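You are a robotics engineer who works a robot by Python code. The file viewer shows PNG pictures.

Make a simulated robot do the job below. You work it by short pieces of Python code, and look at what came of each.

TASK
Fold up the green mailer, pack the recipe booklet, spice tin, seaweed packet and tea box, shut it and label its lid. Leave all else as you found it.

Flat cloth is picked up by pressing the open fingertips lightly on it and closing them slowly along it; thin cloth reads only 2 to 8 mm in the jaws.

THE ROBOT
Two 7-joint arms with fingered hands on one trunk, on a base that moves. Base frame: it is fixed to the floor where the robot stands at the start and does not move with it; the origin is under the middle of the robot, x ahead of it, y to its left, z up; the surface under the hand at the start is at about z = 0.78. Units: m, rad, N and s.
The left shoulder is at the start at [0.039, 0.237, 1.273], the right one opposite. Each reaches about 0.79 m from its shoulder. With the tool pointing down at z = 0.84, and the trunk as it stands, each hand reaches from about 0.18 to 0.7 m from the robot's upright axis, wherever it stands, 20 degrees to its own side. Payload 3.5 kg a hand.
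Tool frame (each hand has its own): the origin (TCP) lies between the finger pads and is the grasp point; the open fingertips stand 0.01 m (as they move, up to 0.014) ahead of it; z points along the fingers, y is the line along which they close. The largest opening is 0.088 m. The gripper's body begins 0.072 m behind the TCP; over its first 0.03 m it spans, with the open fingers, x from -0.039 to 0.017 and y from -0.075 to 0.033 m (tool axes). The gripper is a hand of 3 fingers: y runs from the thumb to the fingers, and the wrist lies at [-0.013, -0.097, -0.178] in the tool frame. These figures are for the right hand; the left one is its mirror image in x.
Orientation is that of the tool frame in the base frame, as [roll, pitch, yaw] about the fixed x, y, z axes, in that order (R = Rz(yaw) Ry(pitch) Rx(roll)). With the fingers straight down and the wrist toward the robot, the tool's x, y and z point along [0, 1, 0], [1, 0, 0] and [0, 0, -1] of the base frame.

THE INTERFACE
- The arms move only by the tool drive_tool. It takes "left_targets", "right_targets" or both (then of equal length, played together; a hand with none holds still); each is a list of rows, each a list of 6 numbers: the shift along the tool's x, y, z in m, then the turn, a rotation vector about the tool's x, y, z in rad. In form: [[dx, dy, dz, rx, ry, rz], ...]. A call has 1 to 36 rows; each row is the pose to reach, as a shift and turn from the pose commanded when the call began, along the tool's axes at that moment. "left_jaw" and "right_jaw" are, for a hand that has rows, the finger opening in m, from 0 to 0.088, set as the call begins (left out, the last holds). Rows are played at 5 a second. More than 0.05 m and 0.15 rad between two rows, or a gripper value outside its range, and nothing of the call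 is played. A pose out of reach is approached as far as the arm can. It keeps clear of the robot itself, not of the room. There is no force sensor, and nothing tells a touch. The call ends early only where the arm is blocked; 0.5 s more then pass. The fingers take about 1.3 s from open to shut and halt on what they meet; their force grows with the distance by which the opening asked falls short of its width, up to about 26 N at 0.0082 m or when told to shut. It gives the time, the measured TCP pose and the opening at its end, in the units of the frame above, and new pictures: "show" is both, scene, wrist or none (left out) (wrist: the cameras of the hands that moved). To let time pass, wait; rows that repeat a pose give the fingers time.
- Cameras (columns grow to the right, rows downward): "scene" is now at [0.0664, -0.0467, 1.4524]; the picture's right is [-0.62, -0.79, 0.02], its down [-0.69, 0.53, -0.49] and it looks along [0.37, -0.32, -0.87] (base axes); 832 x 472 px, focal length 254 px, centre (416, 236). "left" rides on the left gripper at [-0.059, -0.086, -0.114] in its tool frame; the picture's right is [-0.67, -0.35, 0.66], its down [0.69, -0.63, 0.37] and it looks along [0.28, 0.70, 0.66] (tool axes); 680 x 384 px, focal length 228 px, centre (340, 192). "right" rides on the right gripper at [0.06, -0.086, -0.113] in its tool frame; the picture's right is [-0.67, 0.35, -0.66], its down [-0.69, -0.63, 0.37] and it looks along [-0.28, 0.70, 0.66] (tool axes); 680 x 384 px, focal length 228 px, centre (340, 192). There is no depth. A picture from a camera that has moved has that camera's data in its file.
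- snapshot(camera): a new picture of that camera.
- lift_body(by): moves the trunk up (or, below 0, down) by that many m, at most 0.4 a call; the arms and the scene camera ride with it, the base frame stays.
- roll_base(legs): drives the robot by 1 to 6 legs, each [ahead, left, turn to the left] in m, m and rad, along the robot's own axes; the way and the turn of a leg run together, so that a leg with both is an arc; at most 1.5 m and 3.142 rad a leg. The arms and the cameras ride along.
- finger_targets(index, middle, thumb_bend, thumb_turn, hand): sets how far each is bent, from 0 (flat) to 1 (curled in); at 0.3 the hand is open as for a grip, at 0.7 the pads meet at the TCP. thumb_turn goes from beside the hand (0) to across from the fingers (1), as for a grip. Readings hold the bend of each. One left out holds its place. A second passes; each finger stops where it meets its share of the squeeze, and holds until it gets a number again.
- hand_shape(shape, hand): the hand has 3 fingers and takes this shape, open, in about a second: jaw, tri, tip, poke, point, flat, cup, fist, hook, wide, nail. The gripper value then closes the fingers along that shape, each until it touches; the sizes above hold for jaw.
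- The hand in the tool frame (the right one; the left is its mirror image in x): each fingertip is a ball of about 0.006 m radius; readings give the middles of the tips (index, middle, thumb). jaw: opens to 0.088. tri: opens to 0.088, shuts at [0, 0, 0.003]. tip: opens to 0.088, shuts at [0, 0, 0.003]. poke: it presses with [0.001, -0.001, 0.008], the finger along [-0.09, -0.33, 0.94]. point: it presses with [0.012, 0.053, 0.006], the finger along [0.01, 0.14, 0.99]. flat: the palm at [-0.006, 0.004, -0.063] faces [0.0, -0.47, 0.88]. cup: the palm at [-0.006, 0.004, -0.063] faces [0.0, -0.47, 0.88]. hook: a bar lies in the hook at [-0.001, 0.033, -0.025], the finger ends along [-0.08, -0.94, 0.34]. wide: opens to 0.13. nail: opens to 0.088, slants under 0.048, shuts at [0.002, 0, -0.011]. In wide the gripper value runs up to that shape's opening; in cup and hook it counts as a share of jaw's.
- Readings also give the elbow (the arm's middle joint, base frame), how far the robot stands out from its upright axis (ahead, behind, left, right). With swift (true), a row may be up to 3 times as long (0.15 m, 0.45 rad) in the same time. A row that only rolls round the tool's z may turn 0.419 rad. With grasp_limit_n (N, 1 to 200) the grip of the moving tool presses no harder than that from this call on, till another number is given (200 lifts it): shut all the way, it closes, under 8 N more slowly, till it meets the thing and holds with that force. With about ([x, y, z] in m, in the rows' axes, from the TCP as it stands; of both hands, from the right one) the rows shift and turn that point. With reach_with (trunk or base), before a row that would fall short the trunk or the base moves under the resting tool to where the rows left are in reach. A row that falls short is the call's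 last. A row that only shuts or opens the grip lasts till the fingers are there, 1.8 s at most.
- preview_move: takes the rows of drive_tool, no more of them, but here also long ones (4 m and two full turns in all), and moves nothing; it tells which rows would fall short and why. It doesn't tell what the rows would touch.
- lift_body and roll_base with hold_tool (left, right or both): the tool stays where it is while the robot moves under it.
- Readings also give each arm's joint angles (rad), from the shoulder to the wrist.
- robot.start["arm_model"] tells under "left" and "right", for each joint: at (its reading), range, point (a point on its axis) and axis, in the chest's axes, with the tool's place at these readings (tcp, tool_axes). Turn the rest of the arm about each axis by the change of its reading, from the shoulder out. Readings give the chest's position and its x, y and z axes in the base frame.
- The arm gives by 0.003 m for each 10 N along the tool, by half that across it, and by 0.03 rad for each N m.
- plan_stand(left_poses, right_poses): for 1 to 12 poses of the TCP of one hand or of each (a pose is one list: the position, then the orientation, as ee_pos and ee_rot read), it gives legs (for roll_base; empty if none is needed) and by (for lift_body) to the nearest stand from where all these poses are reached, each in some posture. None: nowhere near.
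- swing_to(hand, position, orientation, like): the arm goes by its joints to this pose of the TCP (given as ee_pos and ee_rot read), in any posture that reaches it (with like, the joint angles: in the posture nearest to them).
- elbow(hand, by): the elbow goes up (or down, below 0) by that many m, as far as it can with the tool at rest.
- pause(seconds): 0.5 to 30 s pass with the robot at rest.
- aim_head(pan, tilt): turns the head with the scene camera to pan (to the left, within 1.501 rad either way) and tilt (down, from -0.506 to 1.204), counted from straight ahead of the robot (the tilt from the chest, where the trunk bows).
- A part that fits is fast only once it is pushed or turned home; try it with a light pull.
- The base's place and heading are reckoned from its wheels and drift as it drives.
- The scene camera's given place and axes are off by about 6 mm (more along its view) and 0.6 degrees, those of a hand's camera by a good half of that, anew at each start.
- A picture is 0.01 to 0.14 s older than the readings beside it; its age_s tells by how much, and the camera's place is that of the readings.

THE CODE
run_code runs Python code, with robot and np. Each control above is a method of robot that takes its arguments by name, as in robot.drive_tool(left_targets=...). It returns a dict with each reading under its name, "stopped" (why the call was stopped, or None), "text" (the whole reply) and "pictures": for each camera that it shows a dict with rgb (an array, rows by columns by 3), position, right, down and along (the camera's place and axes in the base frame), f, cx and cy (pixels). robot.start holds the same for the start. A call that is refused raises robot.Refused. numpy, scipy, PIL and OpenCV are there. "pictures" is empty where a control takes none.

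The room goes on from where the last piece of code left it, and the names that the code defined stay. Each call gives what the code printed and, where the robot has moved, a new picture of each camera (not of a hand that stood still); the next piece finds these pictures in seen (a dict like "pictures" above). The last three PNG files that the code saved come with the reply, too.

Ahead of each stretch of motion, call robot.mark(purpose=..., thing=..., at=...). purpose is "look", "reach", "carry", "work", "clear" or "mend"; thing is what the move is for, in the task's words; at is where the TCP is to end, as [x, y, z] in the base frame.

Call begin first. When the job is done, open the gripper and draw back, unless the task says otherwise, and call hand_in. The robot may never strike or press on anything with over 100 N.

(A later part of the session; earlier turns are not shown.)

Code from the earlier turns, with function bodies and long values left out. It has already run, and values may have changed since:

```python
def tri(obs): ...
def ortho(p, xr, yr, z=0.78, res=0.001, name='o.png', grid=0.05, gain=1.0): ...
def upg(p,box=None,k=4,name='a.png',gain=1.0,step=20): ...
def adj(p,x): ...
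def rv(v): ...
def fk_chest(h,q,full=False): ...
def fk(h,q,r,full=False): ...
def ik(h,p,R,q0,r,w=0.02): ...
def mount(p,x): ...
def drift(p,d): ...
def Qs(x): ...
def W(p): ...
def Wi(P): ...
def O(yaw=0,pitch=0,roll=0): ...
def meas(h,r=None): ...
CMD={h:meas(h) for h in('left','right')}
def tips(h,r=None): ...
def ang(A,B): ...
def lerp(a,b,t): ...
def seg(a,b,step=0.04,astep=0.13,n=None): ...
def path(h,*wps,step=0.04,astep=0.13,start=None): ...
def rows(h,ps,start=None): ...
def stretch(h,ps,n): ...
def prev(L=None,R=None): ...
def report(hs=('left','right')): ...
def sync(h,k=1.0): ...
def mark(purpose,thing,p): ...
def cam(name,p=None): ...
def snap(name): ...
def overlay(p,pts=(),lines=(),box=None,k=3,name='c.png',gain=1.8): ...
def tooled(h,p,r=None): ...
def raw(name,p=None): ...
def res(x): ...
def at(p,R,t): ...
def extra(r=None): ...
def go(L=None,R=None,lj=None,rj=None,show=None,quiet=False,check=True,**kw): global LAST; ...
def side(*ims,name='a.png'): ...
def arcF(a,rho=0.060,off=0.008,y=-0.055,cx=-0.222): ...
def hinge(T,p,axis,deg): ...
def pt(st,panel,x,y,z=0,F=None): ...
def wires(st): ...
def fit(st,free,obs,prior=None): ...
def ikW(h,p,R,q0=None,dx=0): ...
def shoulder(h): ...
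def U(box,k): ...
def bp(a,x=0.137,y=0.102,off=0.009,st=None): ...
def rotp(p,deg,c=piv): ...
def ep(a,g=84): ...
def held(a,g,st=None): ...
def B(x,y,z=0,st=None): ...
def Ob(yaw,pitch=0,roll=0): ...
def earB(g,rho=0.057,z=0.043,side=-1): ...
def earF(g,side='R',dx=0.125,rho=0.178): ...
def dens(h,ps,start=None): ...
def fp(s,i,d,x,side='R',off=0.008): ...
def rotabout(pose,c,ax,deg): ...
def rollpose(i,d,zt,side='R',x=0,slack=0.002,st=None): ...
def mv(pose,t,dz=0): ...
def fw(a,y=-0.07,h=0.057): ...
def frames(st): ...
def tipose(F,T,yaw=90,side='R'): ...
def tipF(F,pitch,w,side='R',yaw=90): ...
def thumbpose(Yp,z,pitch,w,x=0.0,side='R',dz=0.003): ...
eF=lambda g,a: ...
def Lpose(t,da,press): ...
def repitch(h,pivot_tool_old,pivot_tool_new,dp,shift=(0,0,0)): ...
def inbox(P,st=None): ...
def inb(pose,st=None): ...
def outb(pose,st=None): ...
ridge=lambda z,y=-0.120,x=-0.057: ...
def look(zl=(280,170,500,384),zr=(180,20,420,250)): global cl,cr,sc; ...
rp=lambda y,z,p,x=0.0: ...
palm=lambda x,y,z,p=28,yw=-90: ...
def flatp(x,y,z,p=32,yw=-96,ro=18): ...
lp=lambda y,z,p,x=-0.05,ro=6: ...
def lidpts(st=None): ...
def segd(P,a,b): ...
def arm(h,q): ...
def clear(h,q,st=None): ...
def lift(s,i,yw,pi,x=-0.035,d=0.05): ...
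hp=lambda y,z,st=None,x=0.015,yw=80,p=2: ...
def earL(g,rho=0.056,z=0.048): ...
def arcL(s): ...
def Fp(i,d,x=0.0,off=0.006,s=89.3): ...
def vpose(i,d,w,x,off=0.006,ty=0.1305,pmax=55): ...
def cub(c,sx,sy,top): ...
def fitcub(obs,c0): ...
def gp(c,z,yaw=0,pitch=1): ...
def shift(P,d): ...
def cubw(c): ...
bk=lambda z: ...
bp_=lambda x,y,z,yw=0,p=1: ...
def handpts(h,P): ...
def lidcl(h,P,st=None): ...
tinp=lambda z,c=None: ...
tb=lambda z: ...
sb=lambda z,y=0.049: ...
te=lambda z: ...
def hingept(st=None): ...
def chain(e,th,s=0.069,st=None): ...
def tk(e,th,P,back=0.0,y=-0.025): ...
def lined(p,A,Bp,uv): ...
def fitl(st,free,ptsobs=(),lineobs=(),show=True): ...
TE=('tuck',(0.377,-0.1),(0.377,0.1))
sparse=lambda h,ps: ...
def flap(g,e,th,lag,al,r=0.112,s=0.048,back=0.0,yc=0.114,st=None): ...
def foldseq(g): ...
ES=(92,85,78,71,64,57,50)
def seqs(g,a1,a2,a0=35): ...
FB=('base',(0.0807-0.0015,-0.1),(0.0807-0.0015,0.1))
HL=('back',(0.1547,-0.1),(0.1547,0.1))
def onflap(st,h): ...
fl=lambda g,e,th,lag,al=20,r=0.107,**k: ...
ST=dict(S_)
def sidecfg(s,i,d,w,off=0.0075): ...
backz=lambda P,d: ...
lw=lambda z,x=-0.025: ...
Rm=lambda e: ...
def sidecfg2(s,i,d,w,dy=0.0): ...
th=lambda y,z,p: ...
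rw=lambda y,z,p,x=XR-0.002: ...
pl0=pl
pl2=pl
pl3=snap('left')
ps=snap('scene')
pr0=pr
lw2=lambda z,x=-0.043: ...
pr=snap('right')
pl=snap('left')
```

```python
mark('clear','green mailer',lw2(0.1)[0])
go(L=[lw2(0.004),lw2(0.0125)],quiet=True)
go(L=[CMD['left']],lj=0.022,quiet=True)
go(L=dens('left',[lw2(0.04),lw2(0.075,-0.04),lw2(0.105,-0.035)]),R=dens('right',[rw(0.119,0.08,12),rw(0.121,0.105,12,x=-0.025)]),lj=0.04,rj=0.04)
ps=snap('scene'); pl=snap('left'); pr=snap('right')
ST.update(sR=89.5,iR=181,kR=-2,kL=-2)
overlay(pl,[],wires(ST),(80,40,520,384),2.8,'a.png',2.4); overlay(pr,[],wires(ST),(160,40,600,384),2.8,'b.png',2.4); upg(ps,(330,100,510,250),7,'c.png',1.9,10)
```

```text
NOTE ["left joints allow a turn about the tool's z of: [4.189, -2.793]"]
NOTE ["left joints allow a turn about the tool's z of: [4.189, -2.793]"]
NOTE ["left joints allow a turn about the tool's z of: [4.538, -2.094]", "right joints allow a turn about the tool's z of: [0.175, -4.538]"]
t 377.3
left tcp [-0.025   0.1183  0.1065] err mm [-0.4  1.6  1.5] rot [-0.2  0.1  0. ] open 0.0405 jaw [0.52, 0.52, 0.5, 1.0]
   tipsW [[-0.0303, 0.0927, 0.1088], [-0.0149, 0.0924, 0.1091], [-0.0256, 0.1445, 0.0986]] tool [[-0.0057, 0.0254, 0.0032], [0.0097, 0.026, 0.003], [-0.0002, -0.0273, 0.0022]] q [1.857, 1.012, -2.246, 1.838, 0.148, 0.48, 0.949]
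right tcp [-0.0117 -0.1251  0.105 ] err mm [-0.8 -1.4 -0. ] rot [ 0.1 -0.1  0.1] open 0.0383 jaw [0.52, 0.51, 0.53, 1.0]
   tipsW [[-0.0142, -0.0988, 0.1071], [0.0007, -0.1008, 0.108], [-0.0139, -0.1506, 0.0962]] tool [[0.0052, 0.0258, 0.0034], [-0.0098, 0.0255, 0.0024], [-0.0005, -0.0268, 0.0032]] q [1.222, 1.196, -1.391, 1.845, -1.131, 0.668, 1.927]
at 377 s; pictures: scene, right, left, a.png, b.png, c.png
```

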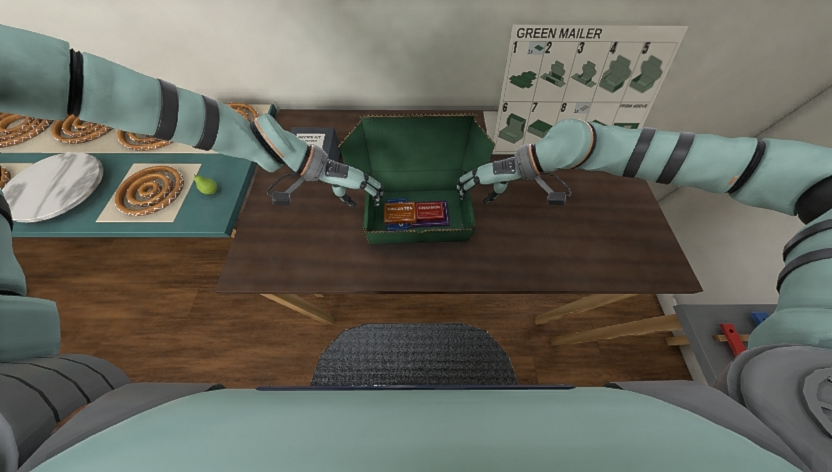

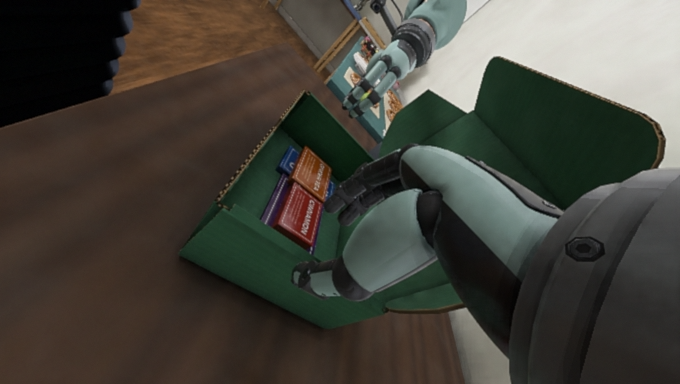

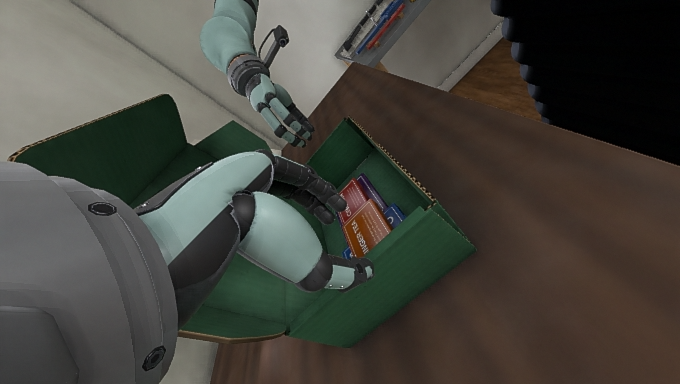

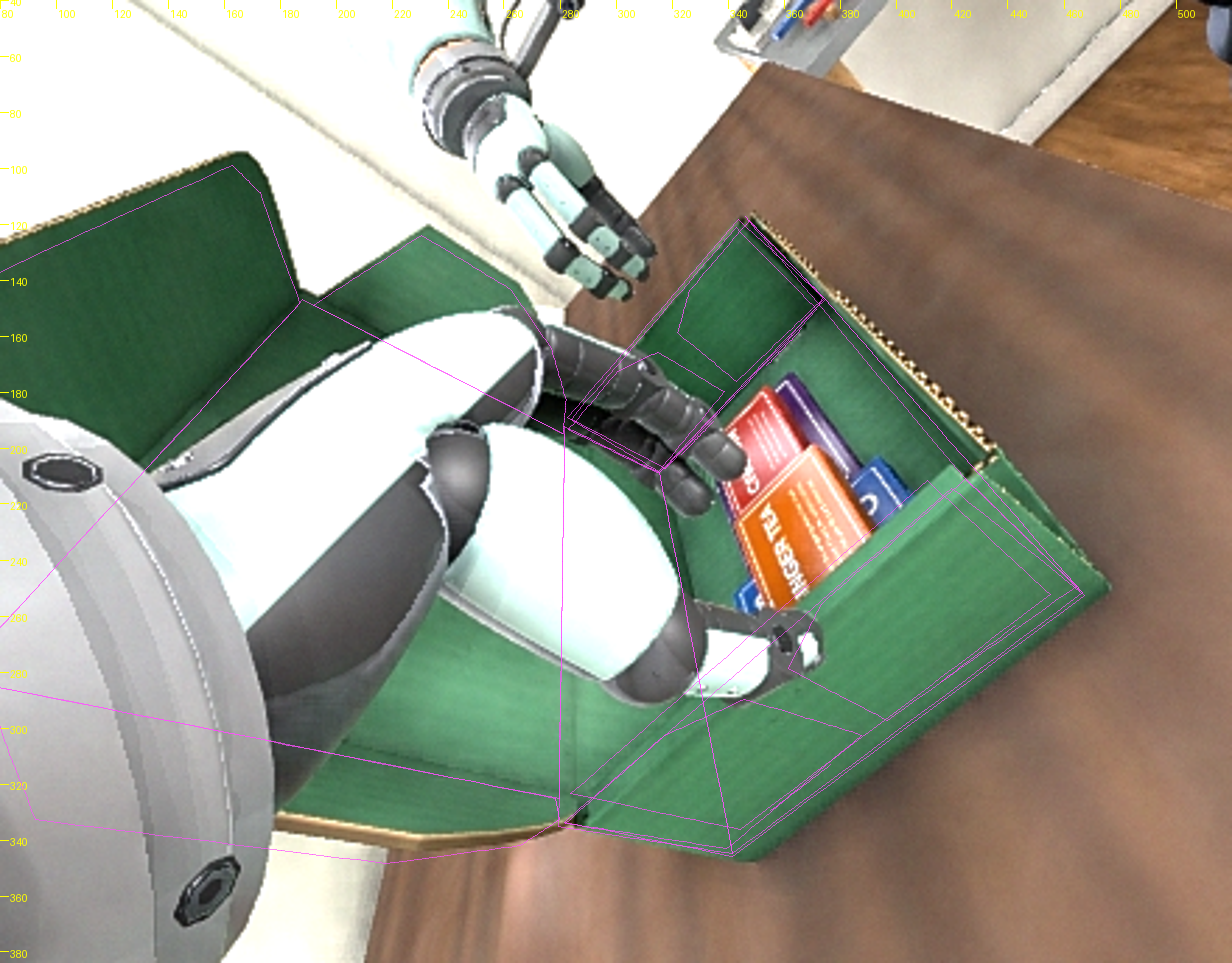

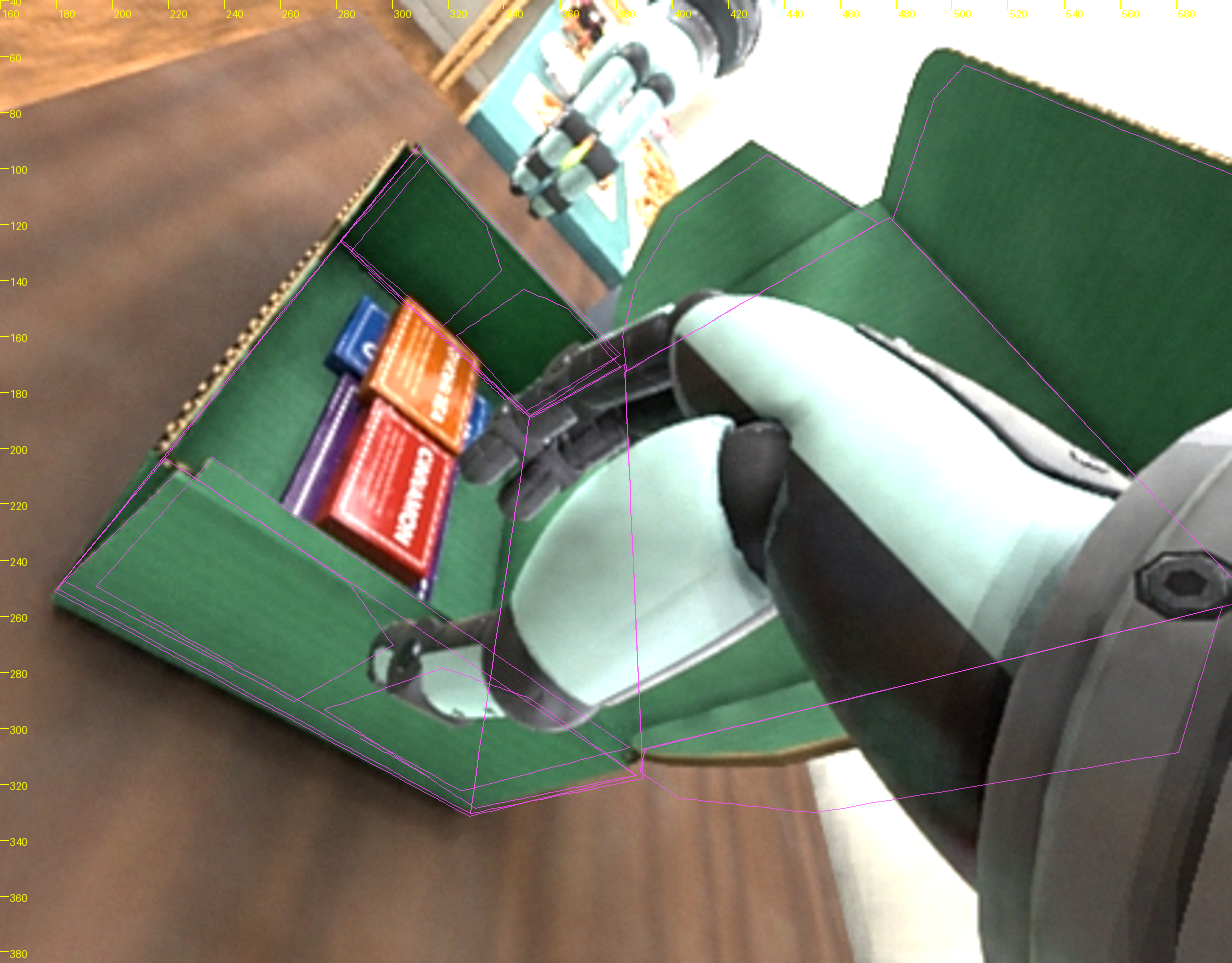

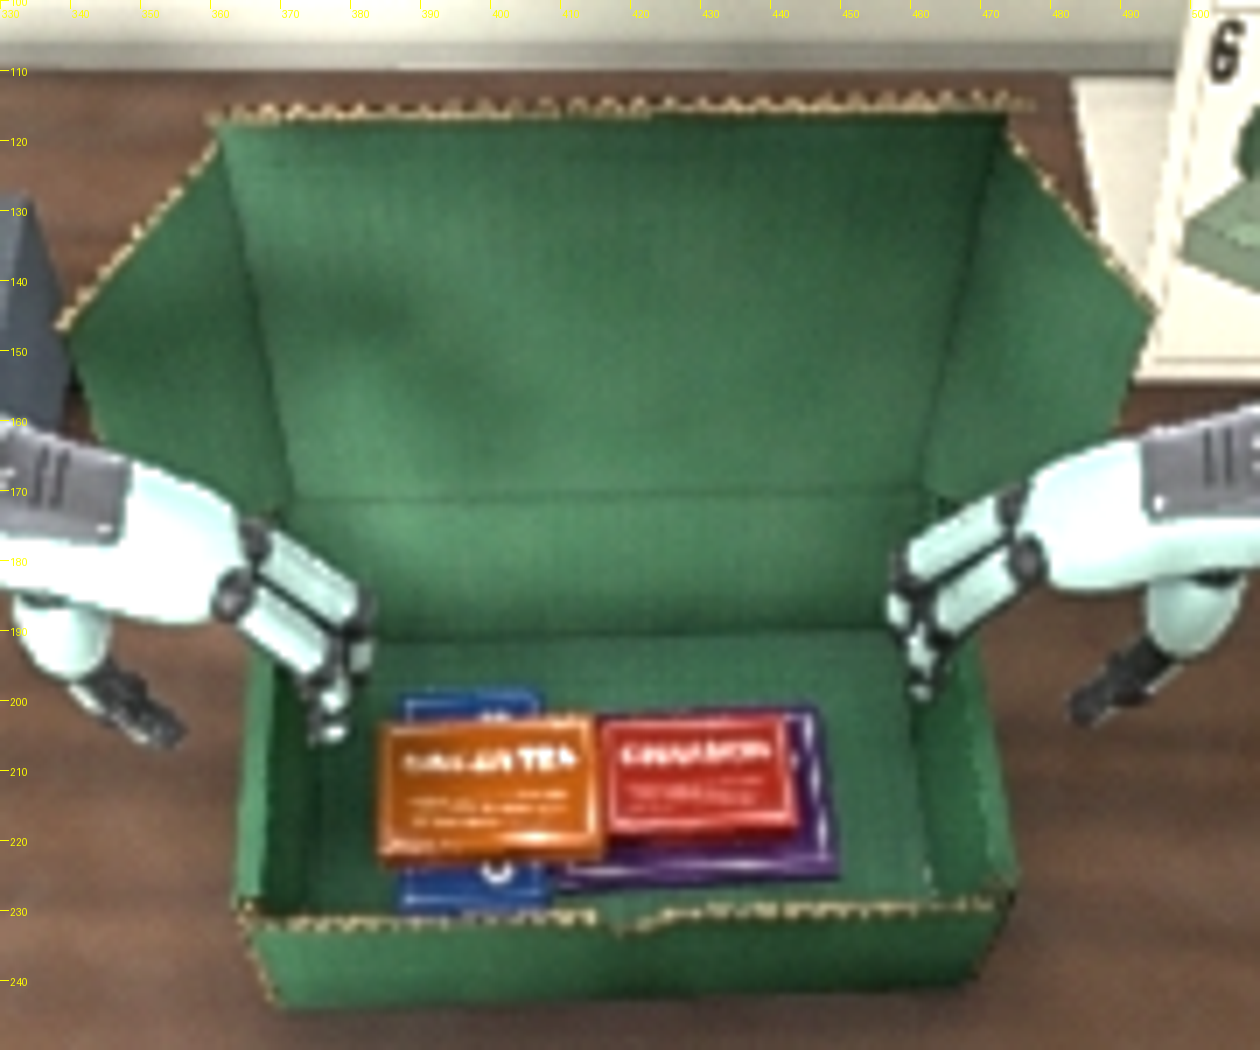

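```python
ul=lambda a,b:(80+a/2.8,40+b/2.8); ur=lambda a,b:(160+a/2.8,40+b/2.8)
po=[(ps,(369.3,243.8),'base',-0.0807,0.1215),(ps,(468.5,240.5),'base',-0.0807,-0.1215),(ps,(365,232),'front',-0.1547,0.12),(ps,(473.5,229),'front',-0.1547,-0.12),
 (ps,(338.7,146.5),'dL',0.278,0.178),(ps,(495,144.5),'dR',0.278,-0.178),(pl,ul(428,227),'dR',0.278,-0.178),(pr,ur(751,142),'dL',0.278,0.178),(pl,ul(303,288),'lid',0.308,-0.1135),(pr,ur(878,200),'lid',0.308,0.1135),
 (pl,ul(1108,587),'base',-0.0807,0.124),(pl,ul(752,858),'base',0.0807,0.124),(pr,ur(55,598),'base',-0.0807,-0.124),(pl,ul(998,453),'front',-0.1547,0.1215),(pr,ur(158,452),'front',-0.1547,-0.1215)]
lo_=[(ps,(390,191.3),*FB),(ps,(450,189.8),*FB),(ps,(380,171.3),*HL),(ps,(455,169.8),*HL),(ps,(375,116),*TE),(ps,(465,114.7),*TE),(pl,ul(575,770),*HL),(pl,ul(100,203),*TE),(pr,ur(1100,110),*TE)]
ST=fitl(ST,['x','y','yaw','lid','back','front','dL','dR','tuck'],po,lo_)
E0=180-ST['back']-ST['lid']; print('e',E0)
fl=lambda g,e,th,lag,al=21,r=0.108,**k:flap(g,e,th,lag,al,r=r,s=0.048,yc=0.113,**k)
AP={}
for g,h in((1,'left'),(-1,'right')):
    t0=ST['dL' if g>0 else 'dR']; pre=fl(g,E0,t0,0,back=0.045)
    AP[g]=dens(h,[shift(lerp(CMD[h],pre,0.5),[-0.018,0.015*g,0.004]),pre,fl(g,E0,t0,0,back=0.02),fl(g,E0,t0,0)])
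    print(len(AP[g]),np.min([lidcl(h,P) for P in AP[g][:-3]],axis=0))
FO={g:[fl(g,E0+4,58,6),fl(g,99,70,12),fl(g,100,82,18),fl(g,100,94,24),fl(g,100,104,29)] for g in(1,-1)}
LO={g:[fl(g,e,104,29,21+22*(98-e)/48,r=0.107) for e in ES] for g in(1,-1)}
print(prev(L=AP[1]+dens('left',FO[1]+LO[1],start=AP[1][-1]),R=AP[-1]+dens('right',FO[-1]+LO[-1],start=AP[-1][-1]))[:600] if len(AP[1])+14<=36 else 'long')
```

```text
{'x': 0.0089, 'y': -0.0003, 'yaw': 2.436, 'lid': 1.3783, 'back': 86.8971, 'front': 85.1319, 'dL': 42.3688, 'dR': 50.9616, 'tuck': 52.06} res [ 1.1  0.4 -0.7  0.3  0.9  0.7  0.3  0.1 -0.8 -0.2 -0.5  0.3 -0.3  0.9  1.1 -1.7  0.6  2.4 -0.9 -1.5 -0.8 -0.5 -1.3  2.3 -1.4 -0.8 -2.2 -0.3 -0.9 -0.6 -0.1
 -0.3  0.5 -0.   0.5 -0.2 -0.8  2.5 -2.4]
e 91.72462040305217
20 [0.13  0.127 0.085 0.045 0.039 0.035 0.058 0.018]
20 [0.133 0.136 0.1   0.057 0.039 0.034 0.06  0.02 ]
every row is in reach
left fingertips at the last pose, as now bent (base frame): [[0.376, -0.206, 0.911], [0.375, -0.209, 0.897], [0.355, -0.255, 0.915]]
right fingertips at the last pose, as now bent (base frame): [[0.357, -0.461, 0.91], [0.357, -0.458, 0.895], [0.344, -0.409, 0.914]]
at 377 s; pictures: scene
```

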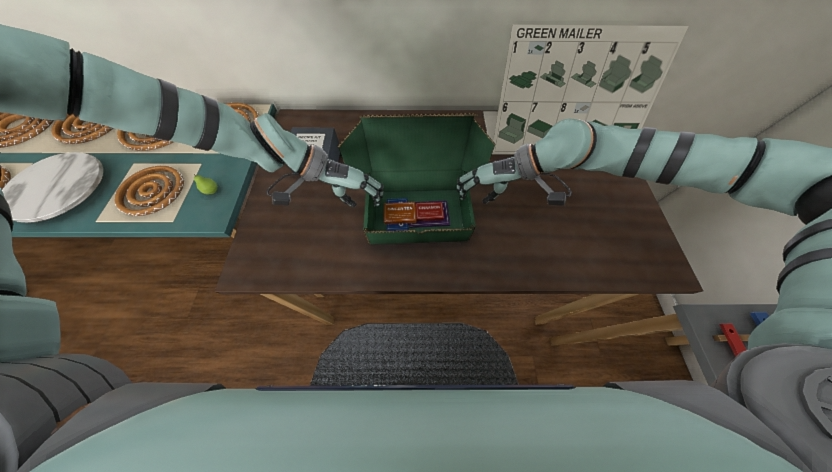

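```python
mark('reach','green mailer',AP[-1][-1][0])
go(L=AP[1],R=AP[-1])
ps=snap('scene'); pl=snap('left'); pr=snap('right')
overlay(pl,[meas('left')[0]],wires(ST),(220,130,520,384),3,'a.png',1.8); overlay(pr,[meas('right')[0]],wires(ST),(160,130,460,384),3,'b.png',1.8)
print(prev(L=dens('left',FO[1]+LO[1]),R=dens('right',FO[-1]+LO[-1]))[:300])
```

```text
NOTE ["left joints allow a turn about the tool's z of: [4.538, -0.349]", "right joints allow a turn about the tool's z of: [1.047, -1.222]"]
t 382.4
left tcp [0.0553 0.153  0.1842] err mm [-1.   0.6  0.3] rot [-0.2 -0.1 -0. ] open 0.0405 jaw [0.52, 0.52, 0.5, 1.0]
   tipsW [[0.0769, 0.1674, 0.1877], [0.073, 0.1718, 0.1735], [0.0374, 0.1323, 0.1842]] tool [[-0.0057, 0.0254, 0.0032], [0.0097, 0.026, 0.003], [-0.0002, -0.0273, 0.0022]] q [1.063, 1.14, -1.354, 2.264, 2.548, 1.454, -0.492]
right tcp [ 0.0629 -0.1448  0.1851] err mm [-0.7 -1.8  1. ] rot [-0.   0.   0.1] open 0.0387 jaw [0.52, 0.51, 0.53, 1.0]
   tipsW [[0.0839, -0.1608, 0.1881], [0.0786, -0.1648, 0.1746], [0.0472, -0.1229, 0.1839]] tool [[0.0052, 0.0258, 0.0034], [-0.0098, 0.0255, 0.0024], [-0.0005, -0.0268, 0.0032]] q [0.365, 0.583, -0.452, 2.222, 0.202, -1.354, 2.545]
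every row is in reach
left fingertips at the last pose, as now bent (base frame): [[0.376, -0.206, 0.91], [0.375, -0.209, 0.897], [0.354, -0.255, 0.915]]
right fingertips at the last pose, as now bent (base frame): [[0.357, -0.461, 0.91], [0.357, -0.458, 0.895], [0.344, -0.409, 0.914]]
at 382 s; pictures: scene, right, left, a.png, b.png
```

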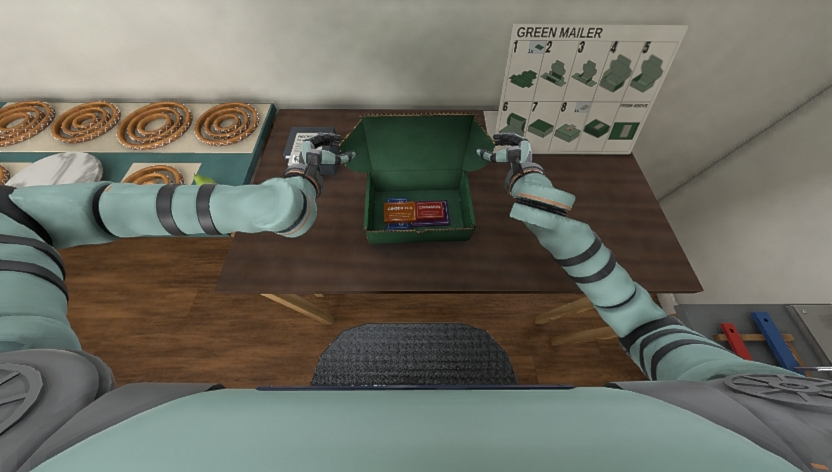

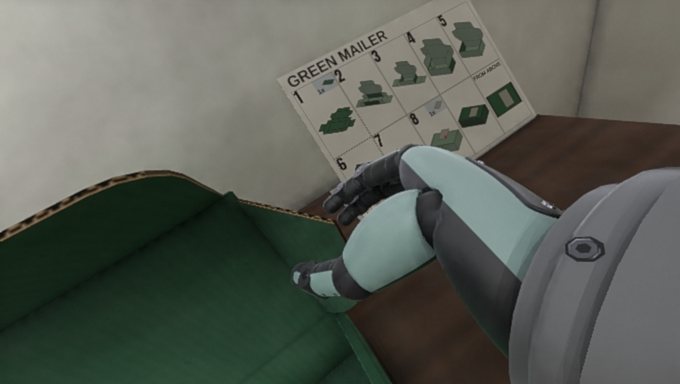

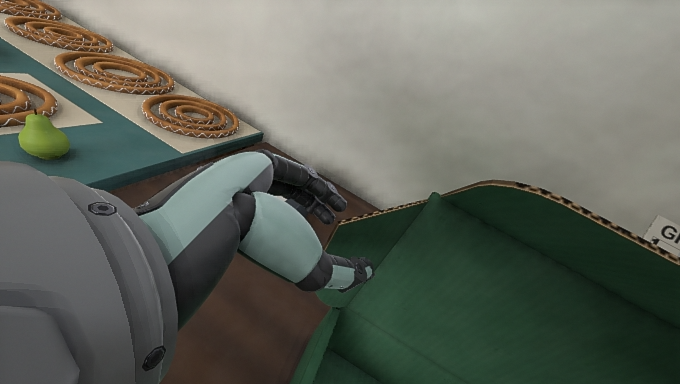

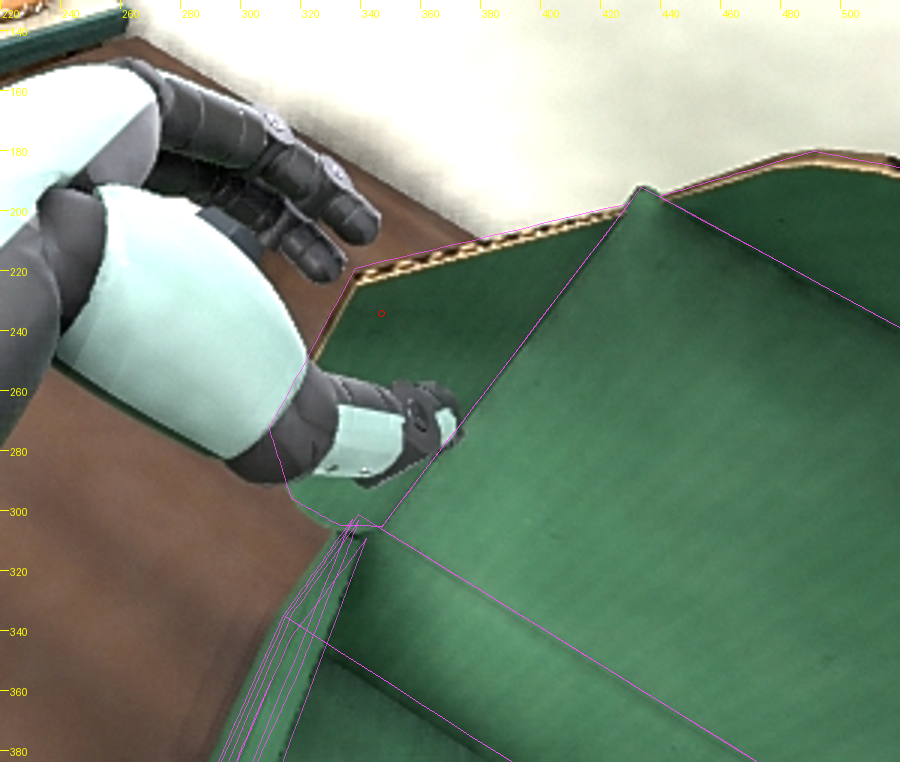

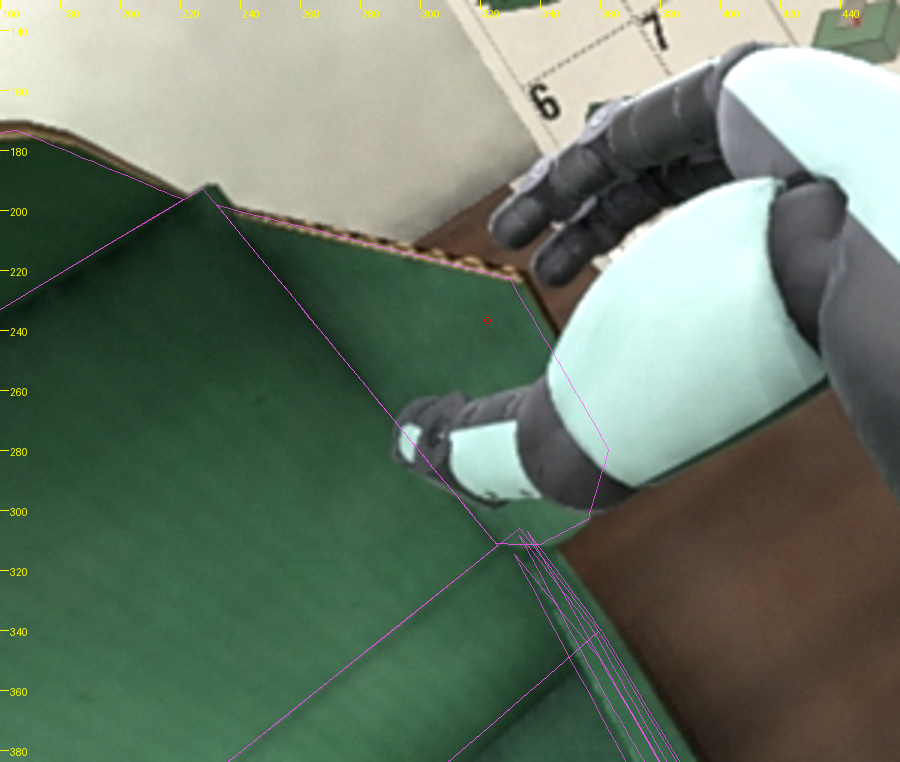

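```python
mark('work','green mailer',FO[-1][-1][0])
go(L=[CMD['left']],R=[CMD['right']],lj=0.0,rj=0.0,grasp_limit_n=24,quiet=True)
go(L=dens('left',FO[1]),R=dens('right',FO[-1]))
ps=snap('scene'); pl=snap('left'); pr=snap('right')
S_=dict(ST,lid=180-ST['back']-100,dL=98,dR=98)
overlay(pl,[],wires(S_),(200,130,500,384),4,'a.png',2.6); overlay(pr,[],wires(S_),(180,130,480,384),4,'b.png',2.6);overlay(ps,[],wires(S_),(320,80,520,260),5,'c.png',1.6)
print('L tips box',np.round(inbox(tips('left')),4).tolist()); print('R tips box',np.round(inbox(tips('right')),4).tolist())
```

```text
NOTE ["left joints allow a turn about the tool's z of: [4.538, -0.349]", "right joints allow a turn about the tool's z of: [1.047, -1.222]"]
NOTE ["left joints allow a turn about the tool's z of: [4.363, -2.443]", "right joints allow a turn about the tool's z of: [0.175, -4.363]"]
t 387.2
left tcp [0.0585 0.1087 0.1892] err mm [-1.   4.5 -0.5] rot [0.8 0.2 0.8] open 0.0017 jaw [0.71, 0.7, 0.67, 1.0]
   tipsW [[0.0635, 0.1122, 0.1906], [0.057, 0.1122, 0.1789], [0.0588, 0.1024, 0.1895]] tool [[-0.004, 0.0038, 0.0028], [0.0092, 0.0052, 0.0028], [0.0003, -0.0062, 0.0015]] q [1.464, 0.672, -1.501, 2.049, 2.552, 2.588, -0.672]
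right tcp [ 0.0678 -0.1042  0.1907] err mm [-0.5 -4.2  1. ] rot [-0.8 -0.2 -1. ] open 0.0 jaw [0.68, 0.7, 0.7, 1.0]
   tipsW [[0.0745, -0.1072, 0.1918], [0.0684, -0.1092, 0.1827], [0.068, -0.0981, 0.1906]] tool [[0.0045, 0.0041, 0.0042], [-0.0063, 0.0065, 0.0028], [-0.0004, -0.0058, 0.002]] q [0.496, 0.007, -0.445, 2.061, 0.002, -2.042, 2.819]
L tips box [[0.0593, 0.11, 0.1906], [0.0529, 0.1103, 0.1789], [0.0542, 0.1004, 0.1895]]
R tips box [[0.061, -0.1096, 0.1918], [0.0548, -0.1114, 0.1827], [0.0549, -0.1002, 0.1906]]
at 387 s; pictures: scene, right, left, a.png, b.png, c.png
```

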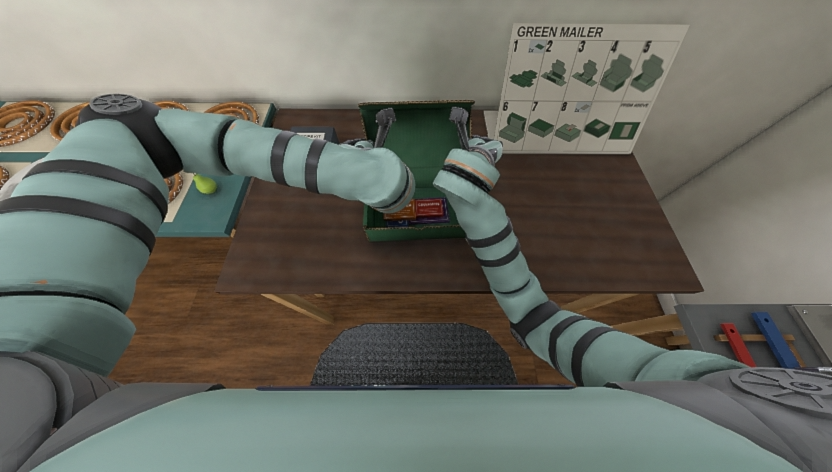

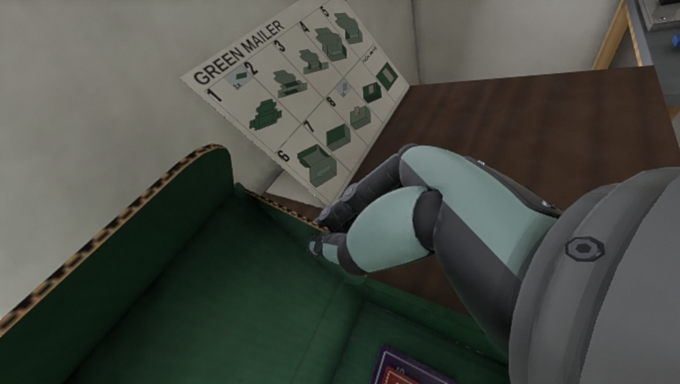

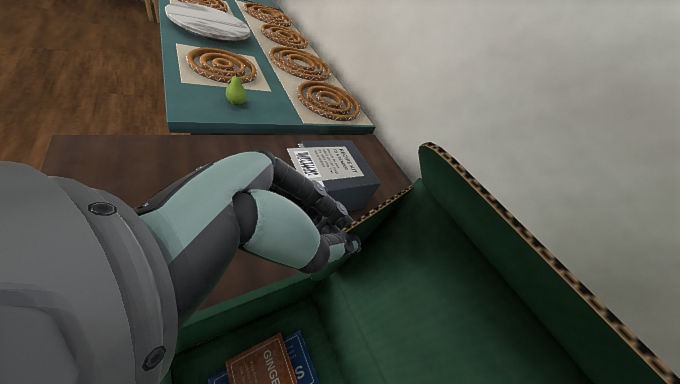

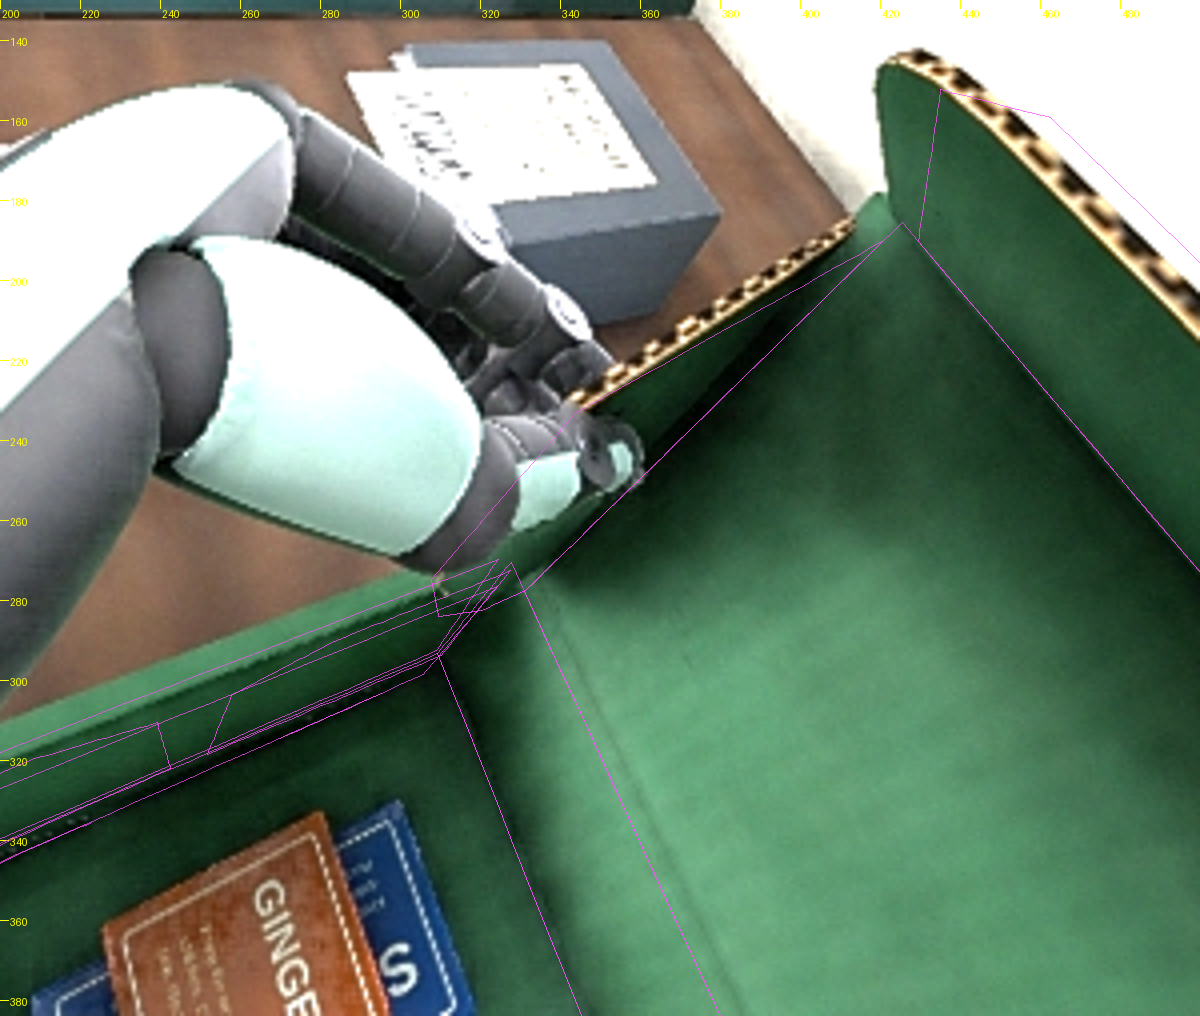

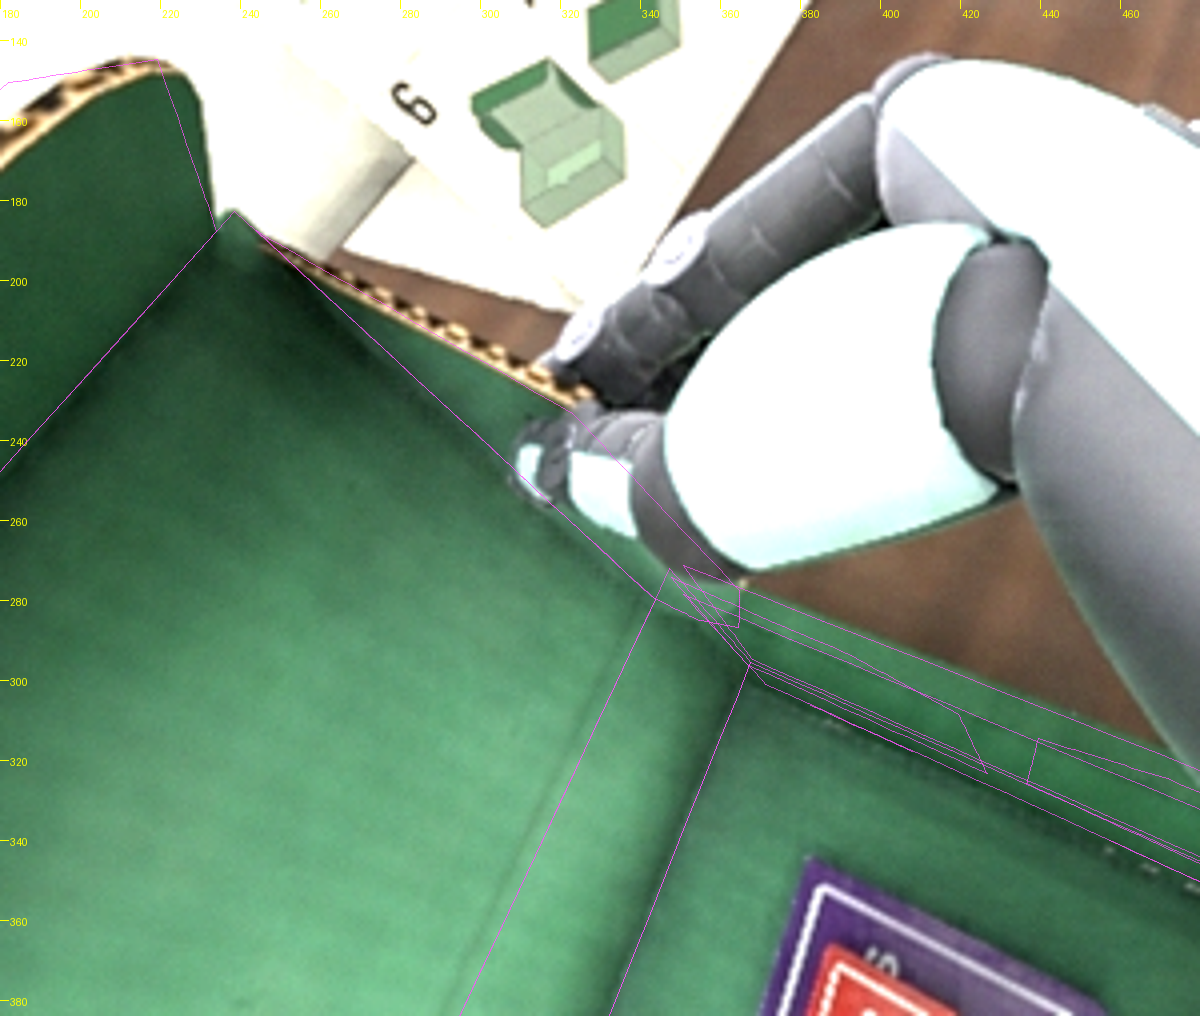

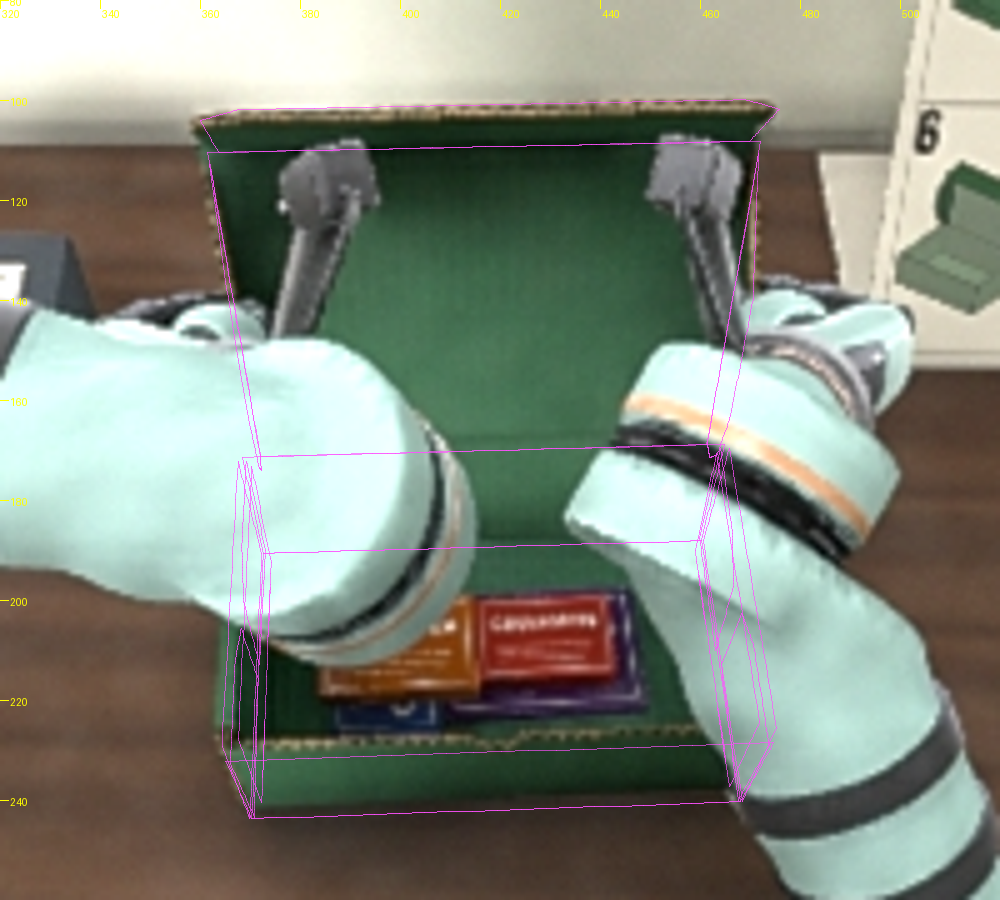

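```python
LO={g:[fl(g,e,104,29,21+22*max(0,98-e)/48,r=0.107) for e in (95,90,85,80,75,70,63,56,50)] for g in(1,-1)}
mark('work','green mailer',LO[-1][-1][0])
go(L=dens('left',LO[1][:6]),R=dens('right',LO[-1][:6]))
ps=snap('scene'); pl=snap('left'); pr=snap('right')
S_=dict(ST,back=90,lid=20,dL=98,dR=98)
overlay(pl,[],wires(S_),(140,130,480,384),3.5,'a.png',2.8); overlay(pr,[],wires(S_),(200,130,540,384),3.5,'b.png',2.8);overlay(ps,[],wires(S_),(320,80,520,260),5,'c.png',1.6)
```

```text
NOTE ["left joints allow a turn about the tool's z of: [0.698, -1.92]", "right joints allow a turn about the tool's z of: [0.349, -5.585]"]
t 388.9
left tcp [0.0051 0.1056 0.1622] err mm [-0.9  3.6  3.2] rot [ 0.4 -0.5  0.9] open 0.0017 jaw [0.71, 0.69, 0.67, 1.0]
   tipsW [[0.0099, 0.1099, 0.1656], [0.0085, 0.109, 0.1527], [0.0046, 0.0993, 0.1622]] tool [[-0.0049, 0.0045, 0.0029], [0.008, 0.0057, 0.004], [0.001, -0.0062, 0.001]] q [1.702, 0.429, -2.056, 2.101, 2.313, 2.892, -0.218]
right tcp [ 0.0129 -0.1072  0.1602] err mm [-1.9 -4.8  1.2] rot [-0.3 -0.4 -1.2] open 0.0 jaw [0.68, 0.68, 0.7, 1.0]
   tipsW [[0.0192, -0.1107, 0.1637], [0.0169, -0.111, 0.1474], [0.0129, -0.1009, 0.1621]] tool [[0.0052, 0.0044, 0.0042], [-0.011, 0.0071, 0.0047], [0.0011, -0.0063, 0.0017]] q [0.192, 0.136, -0.656, 2.142, -0.48, -1.6, 3.023]
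at 389 s; pictures: scene, right, left, a.png, b.png, c.png
```

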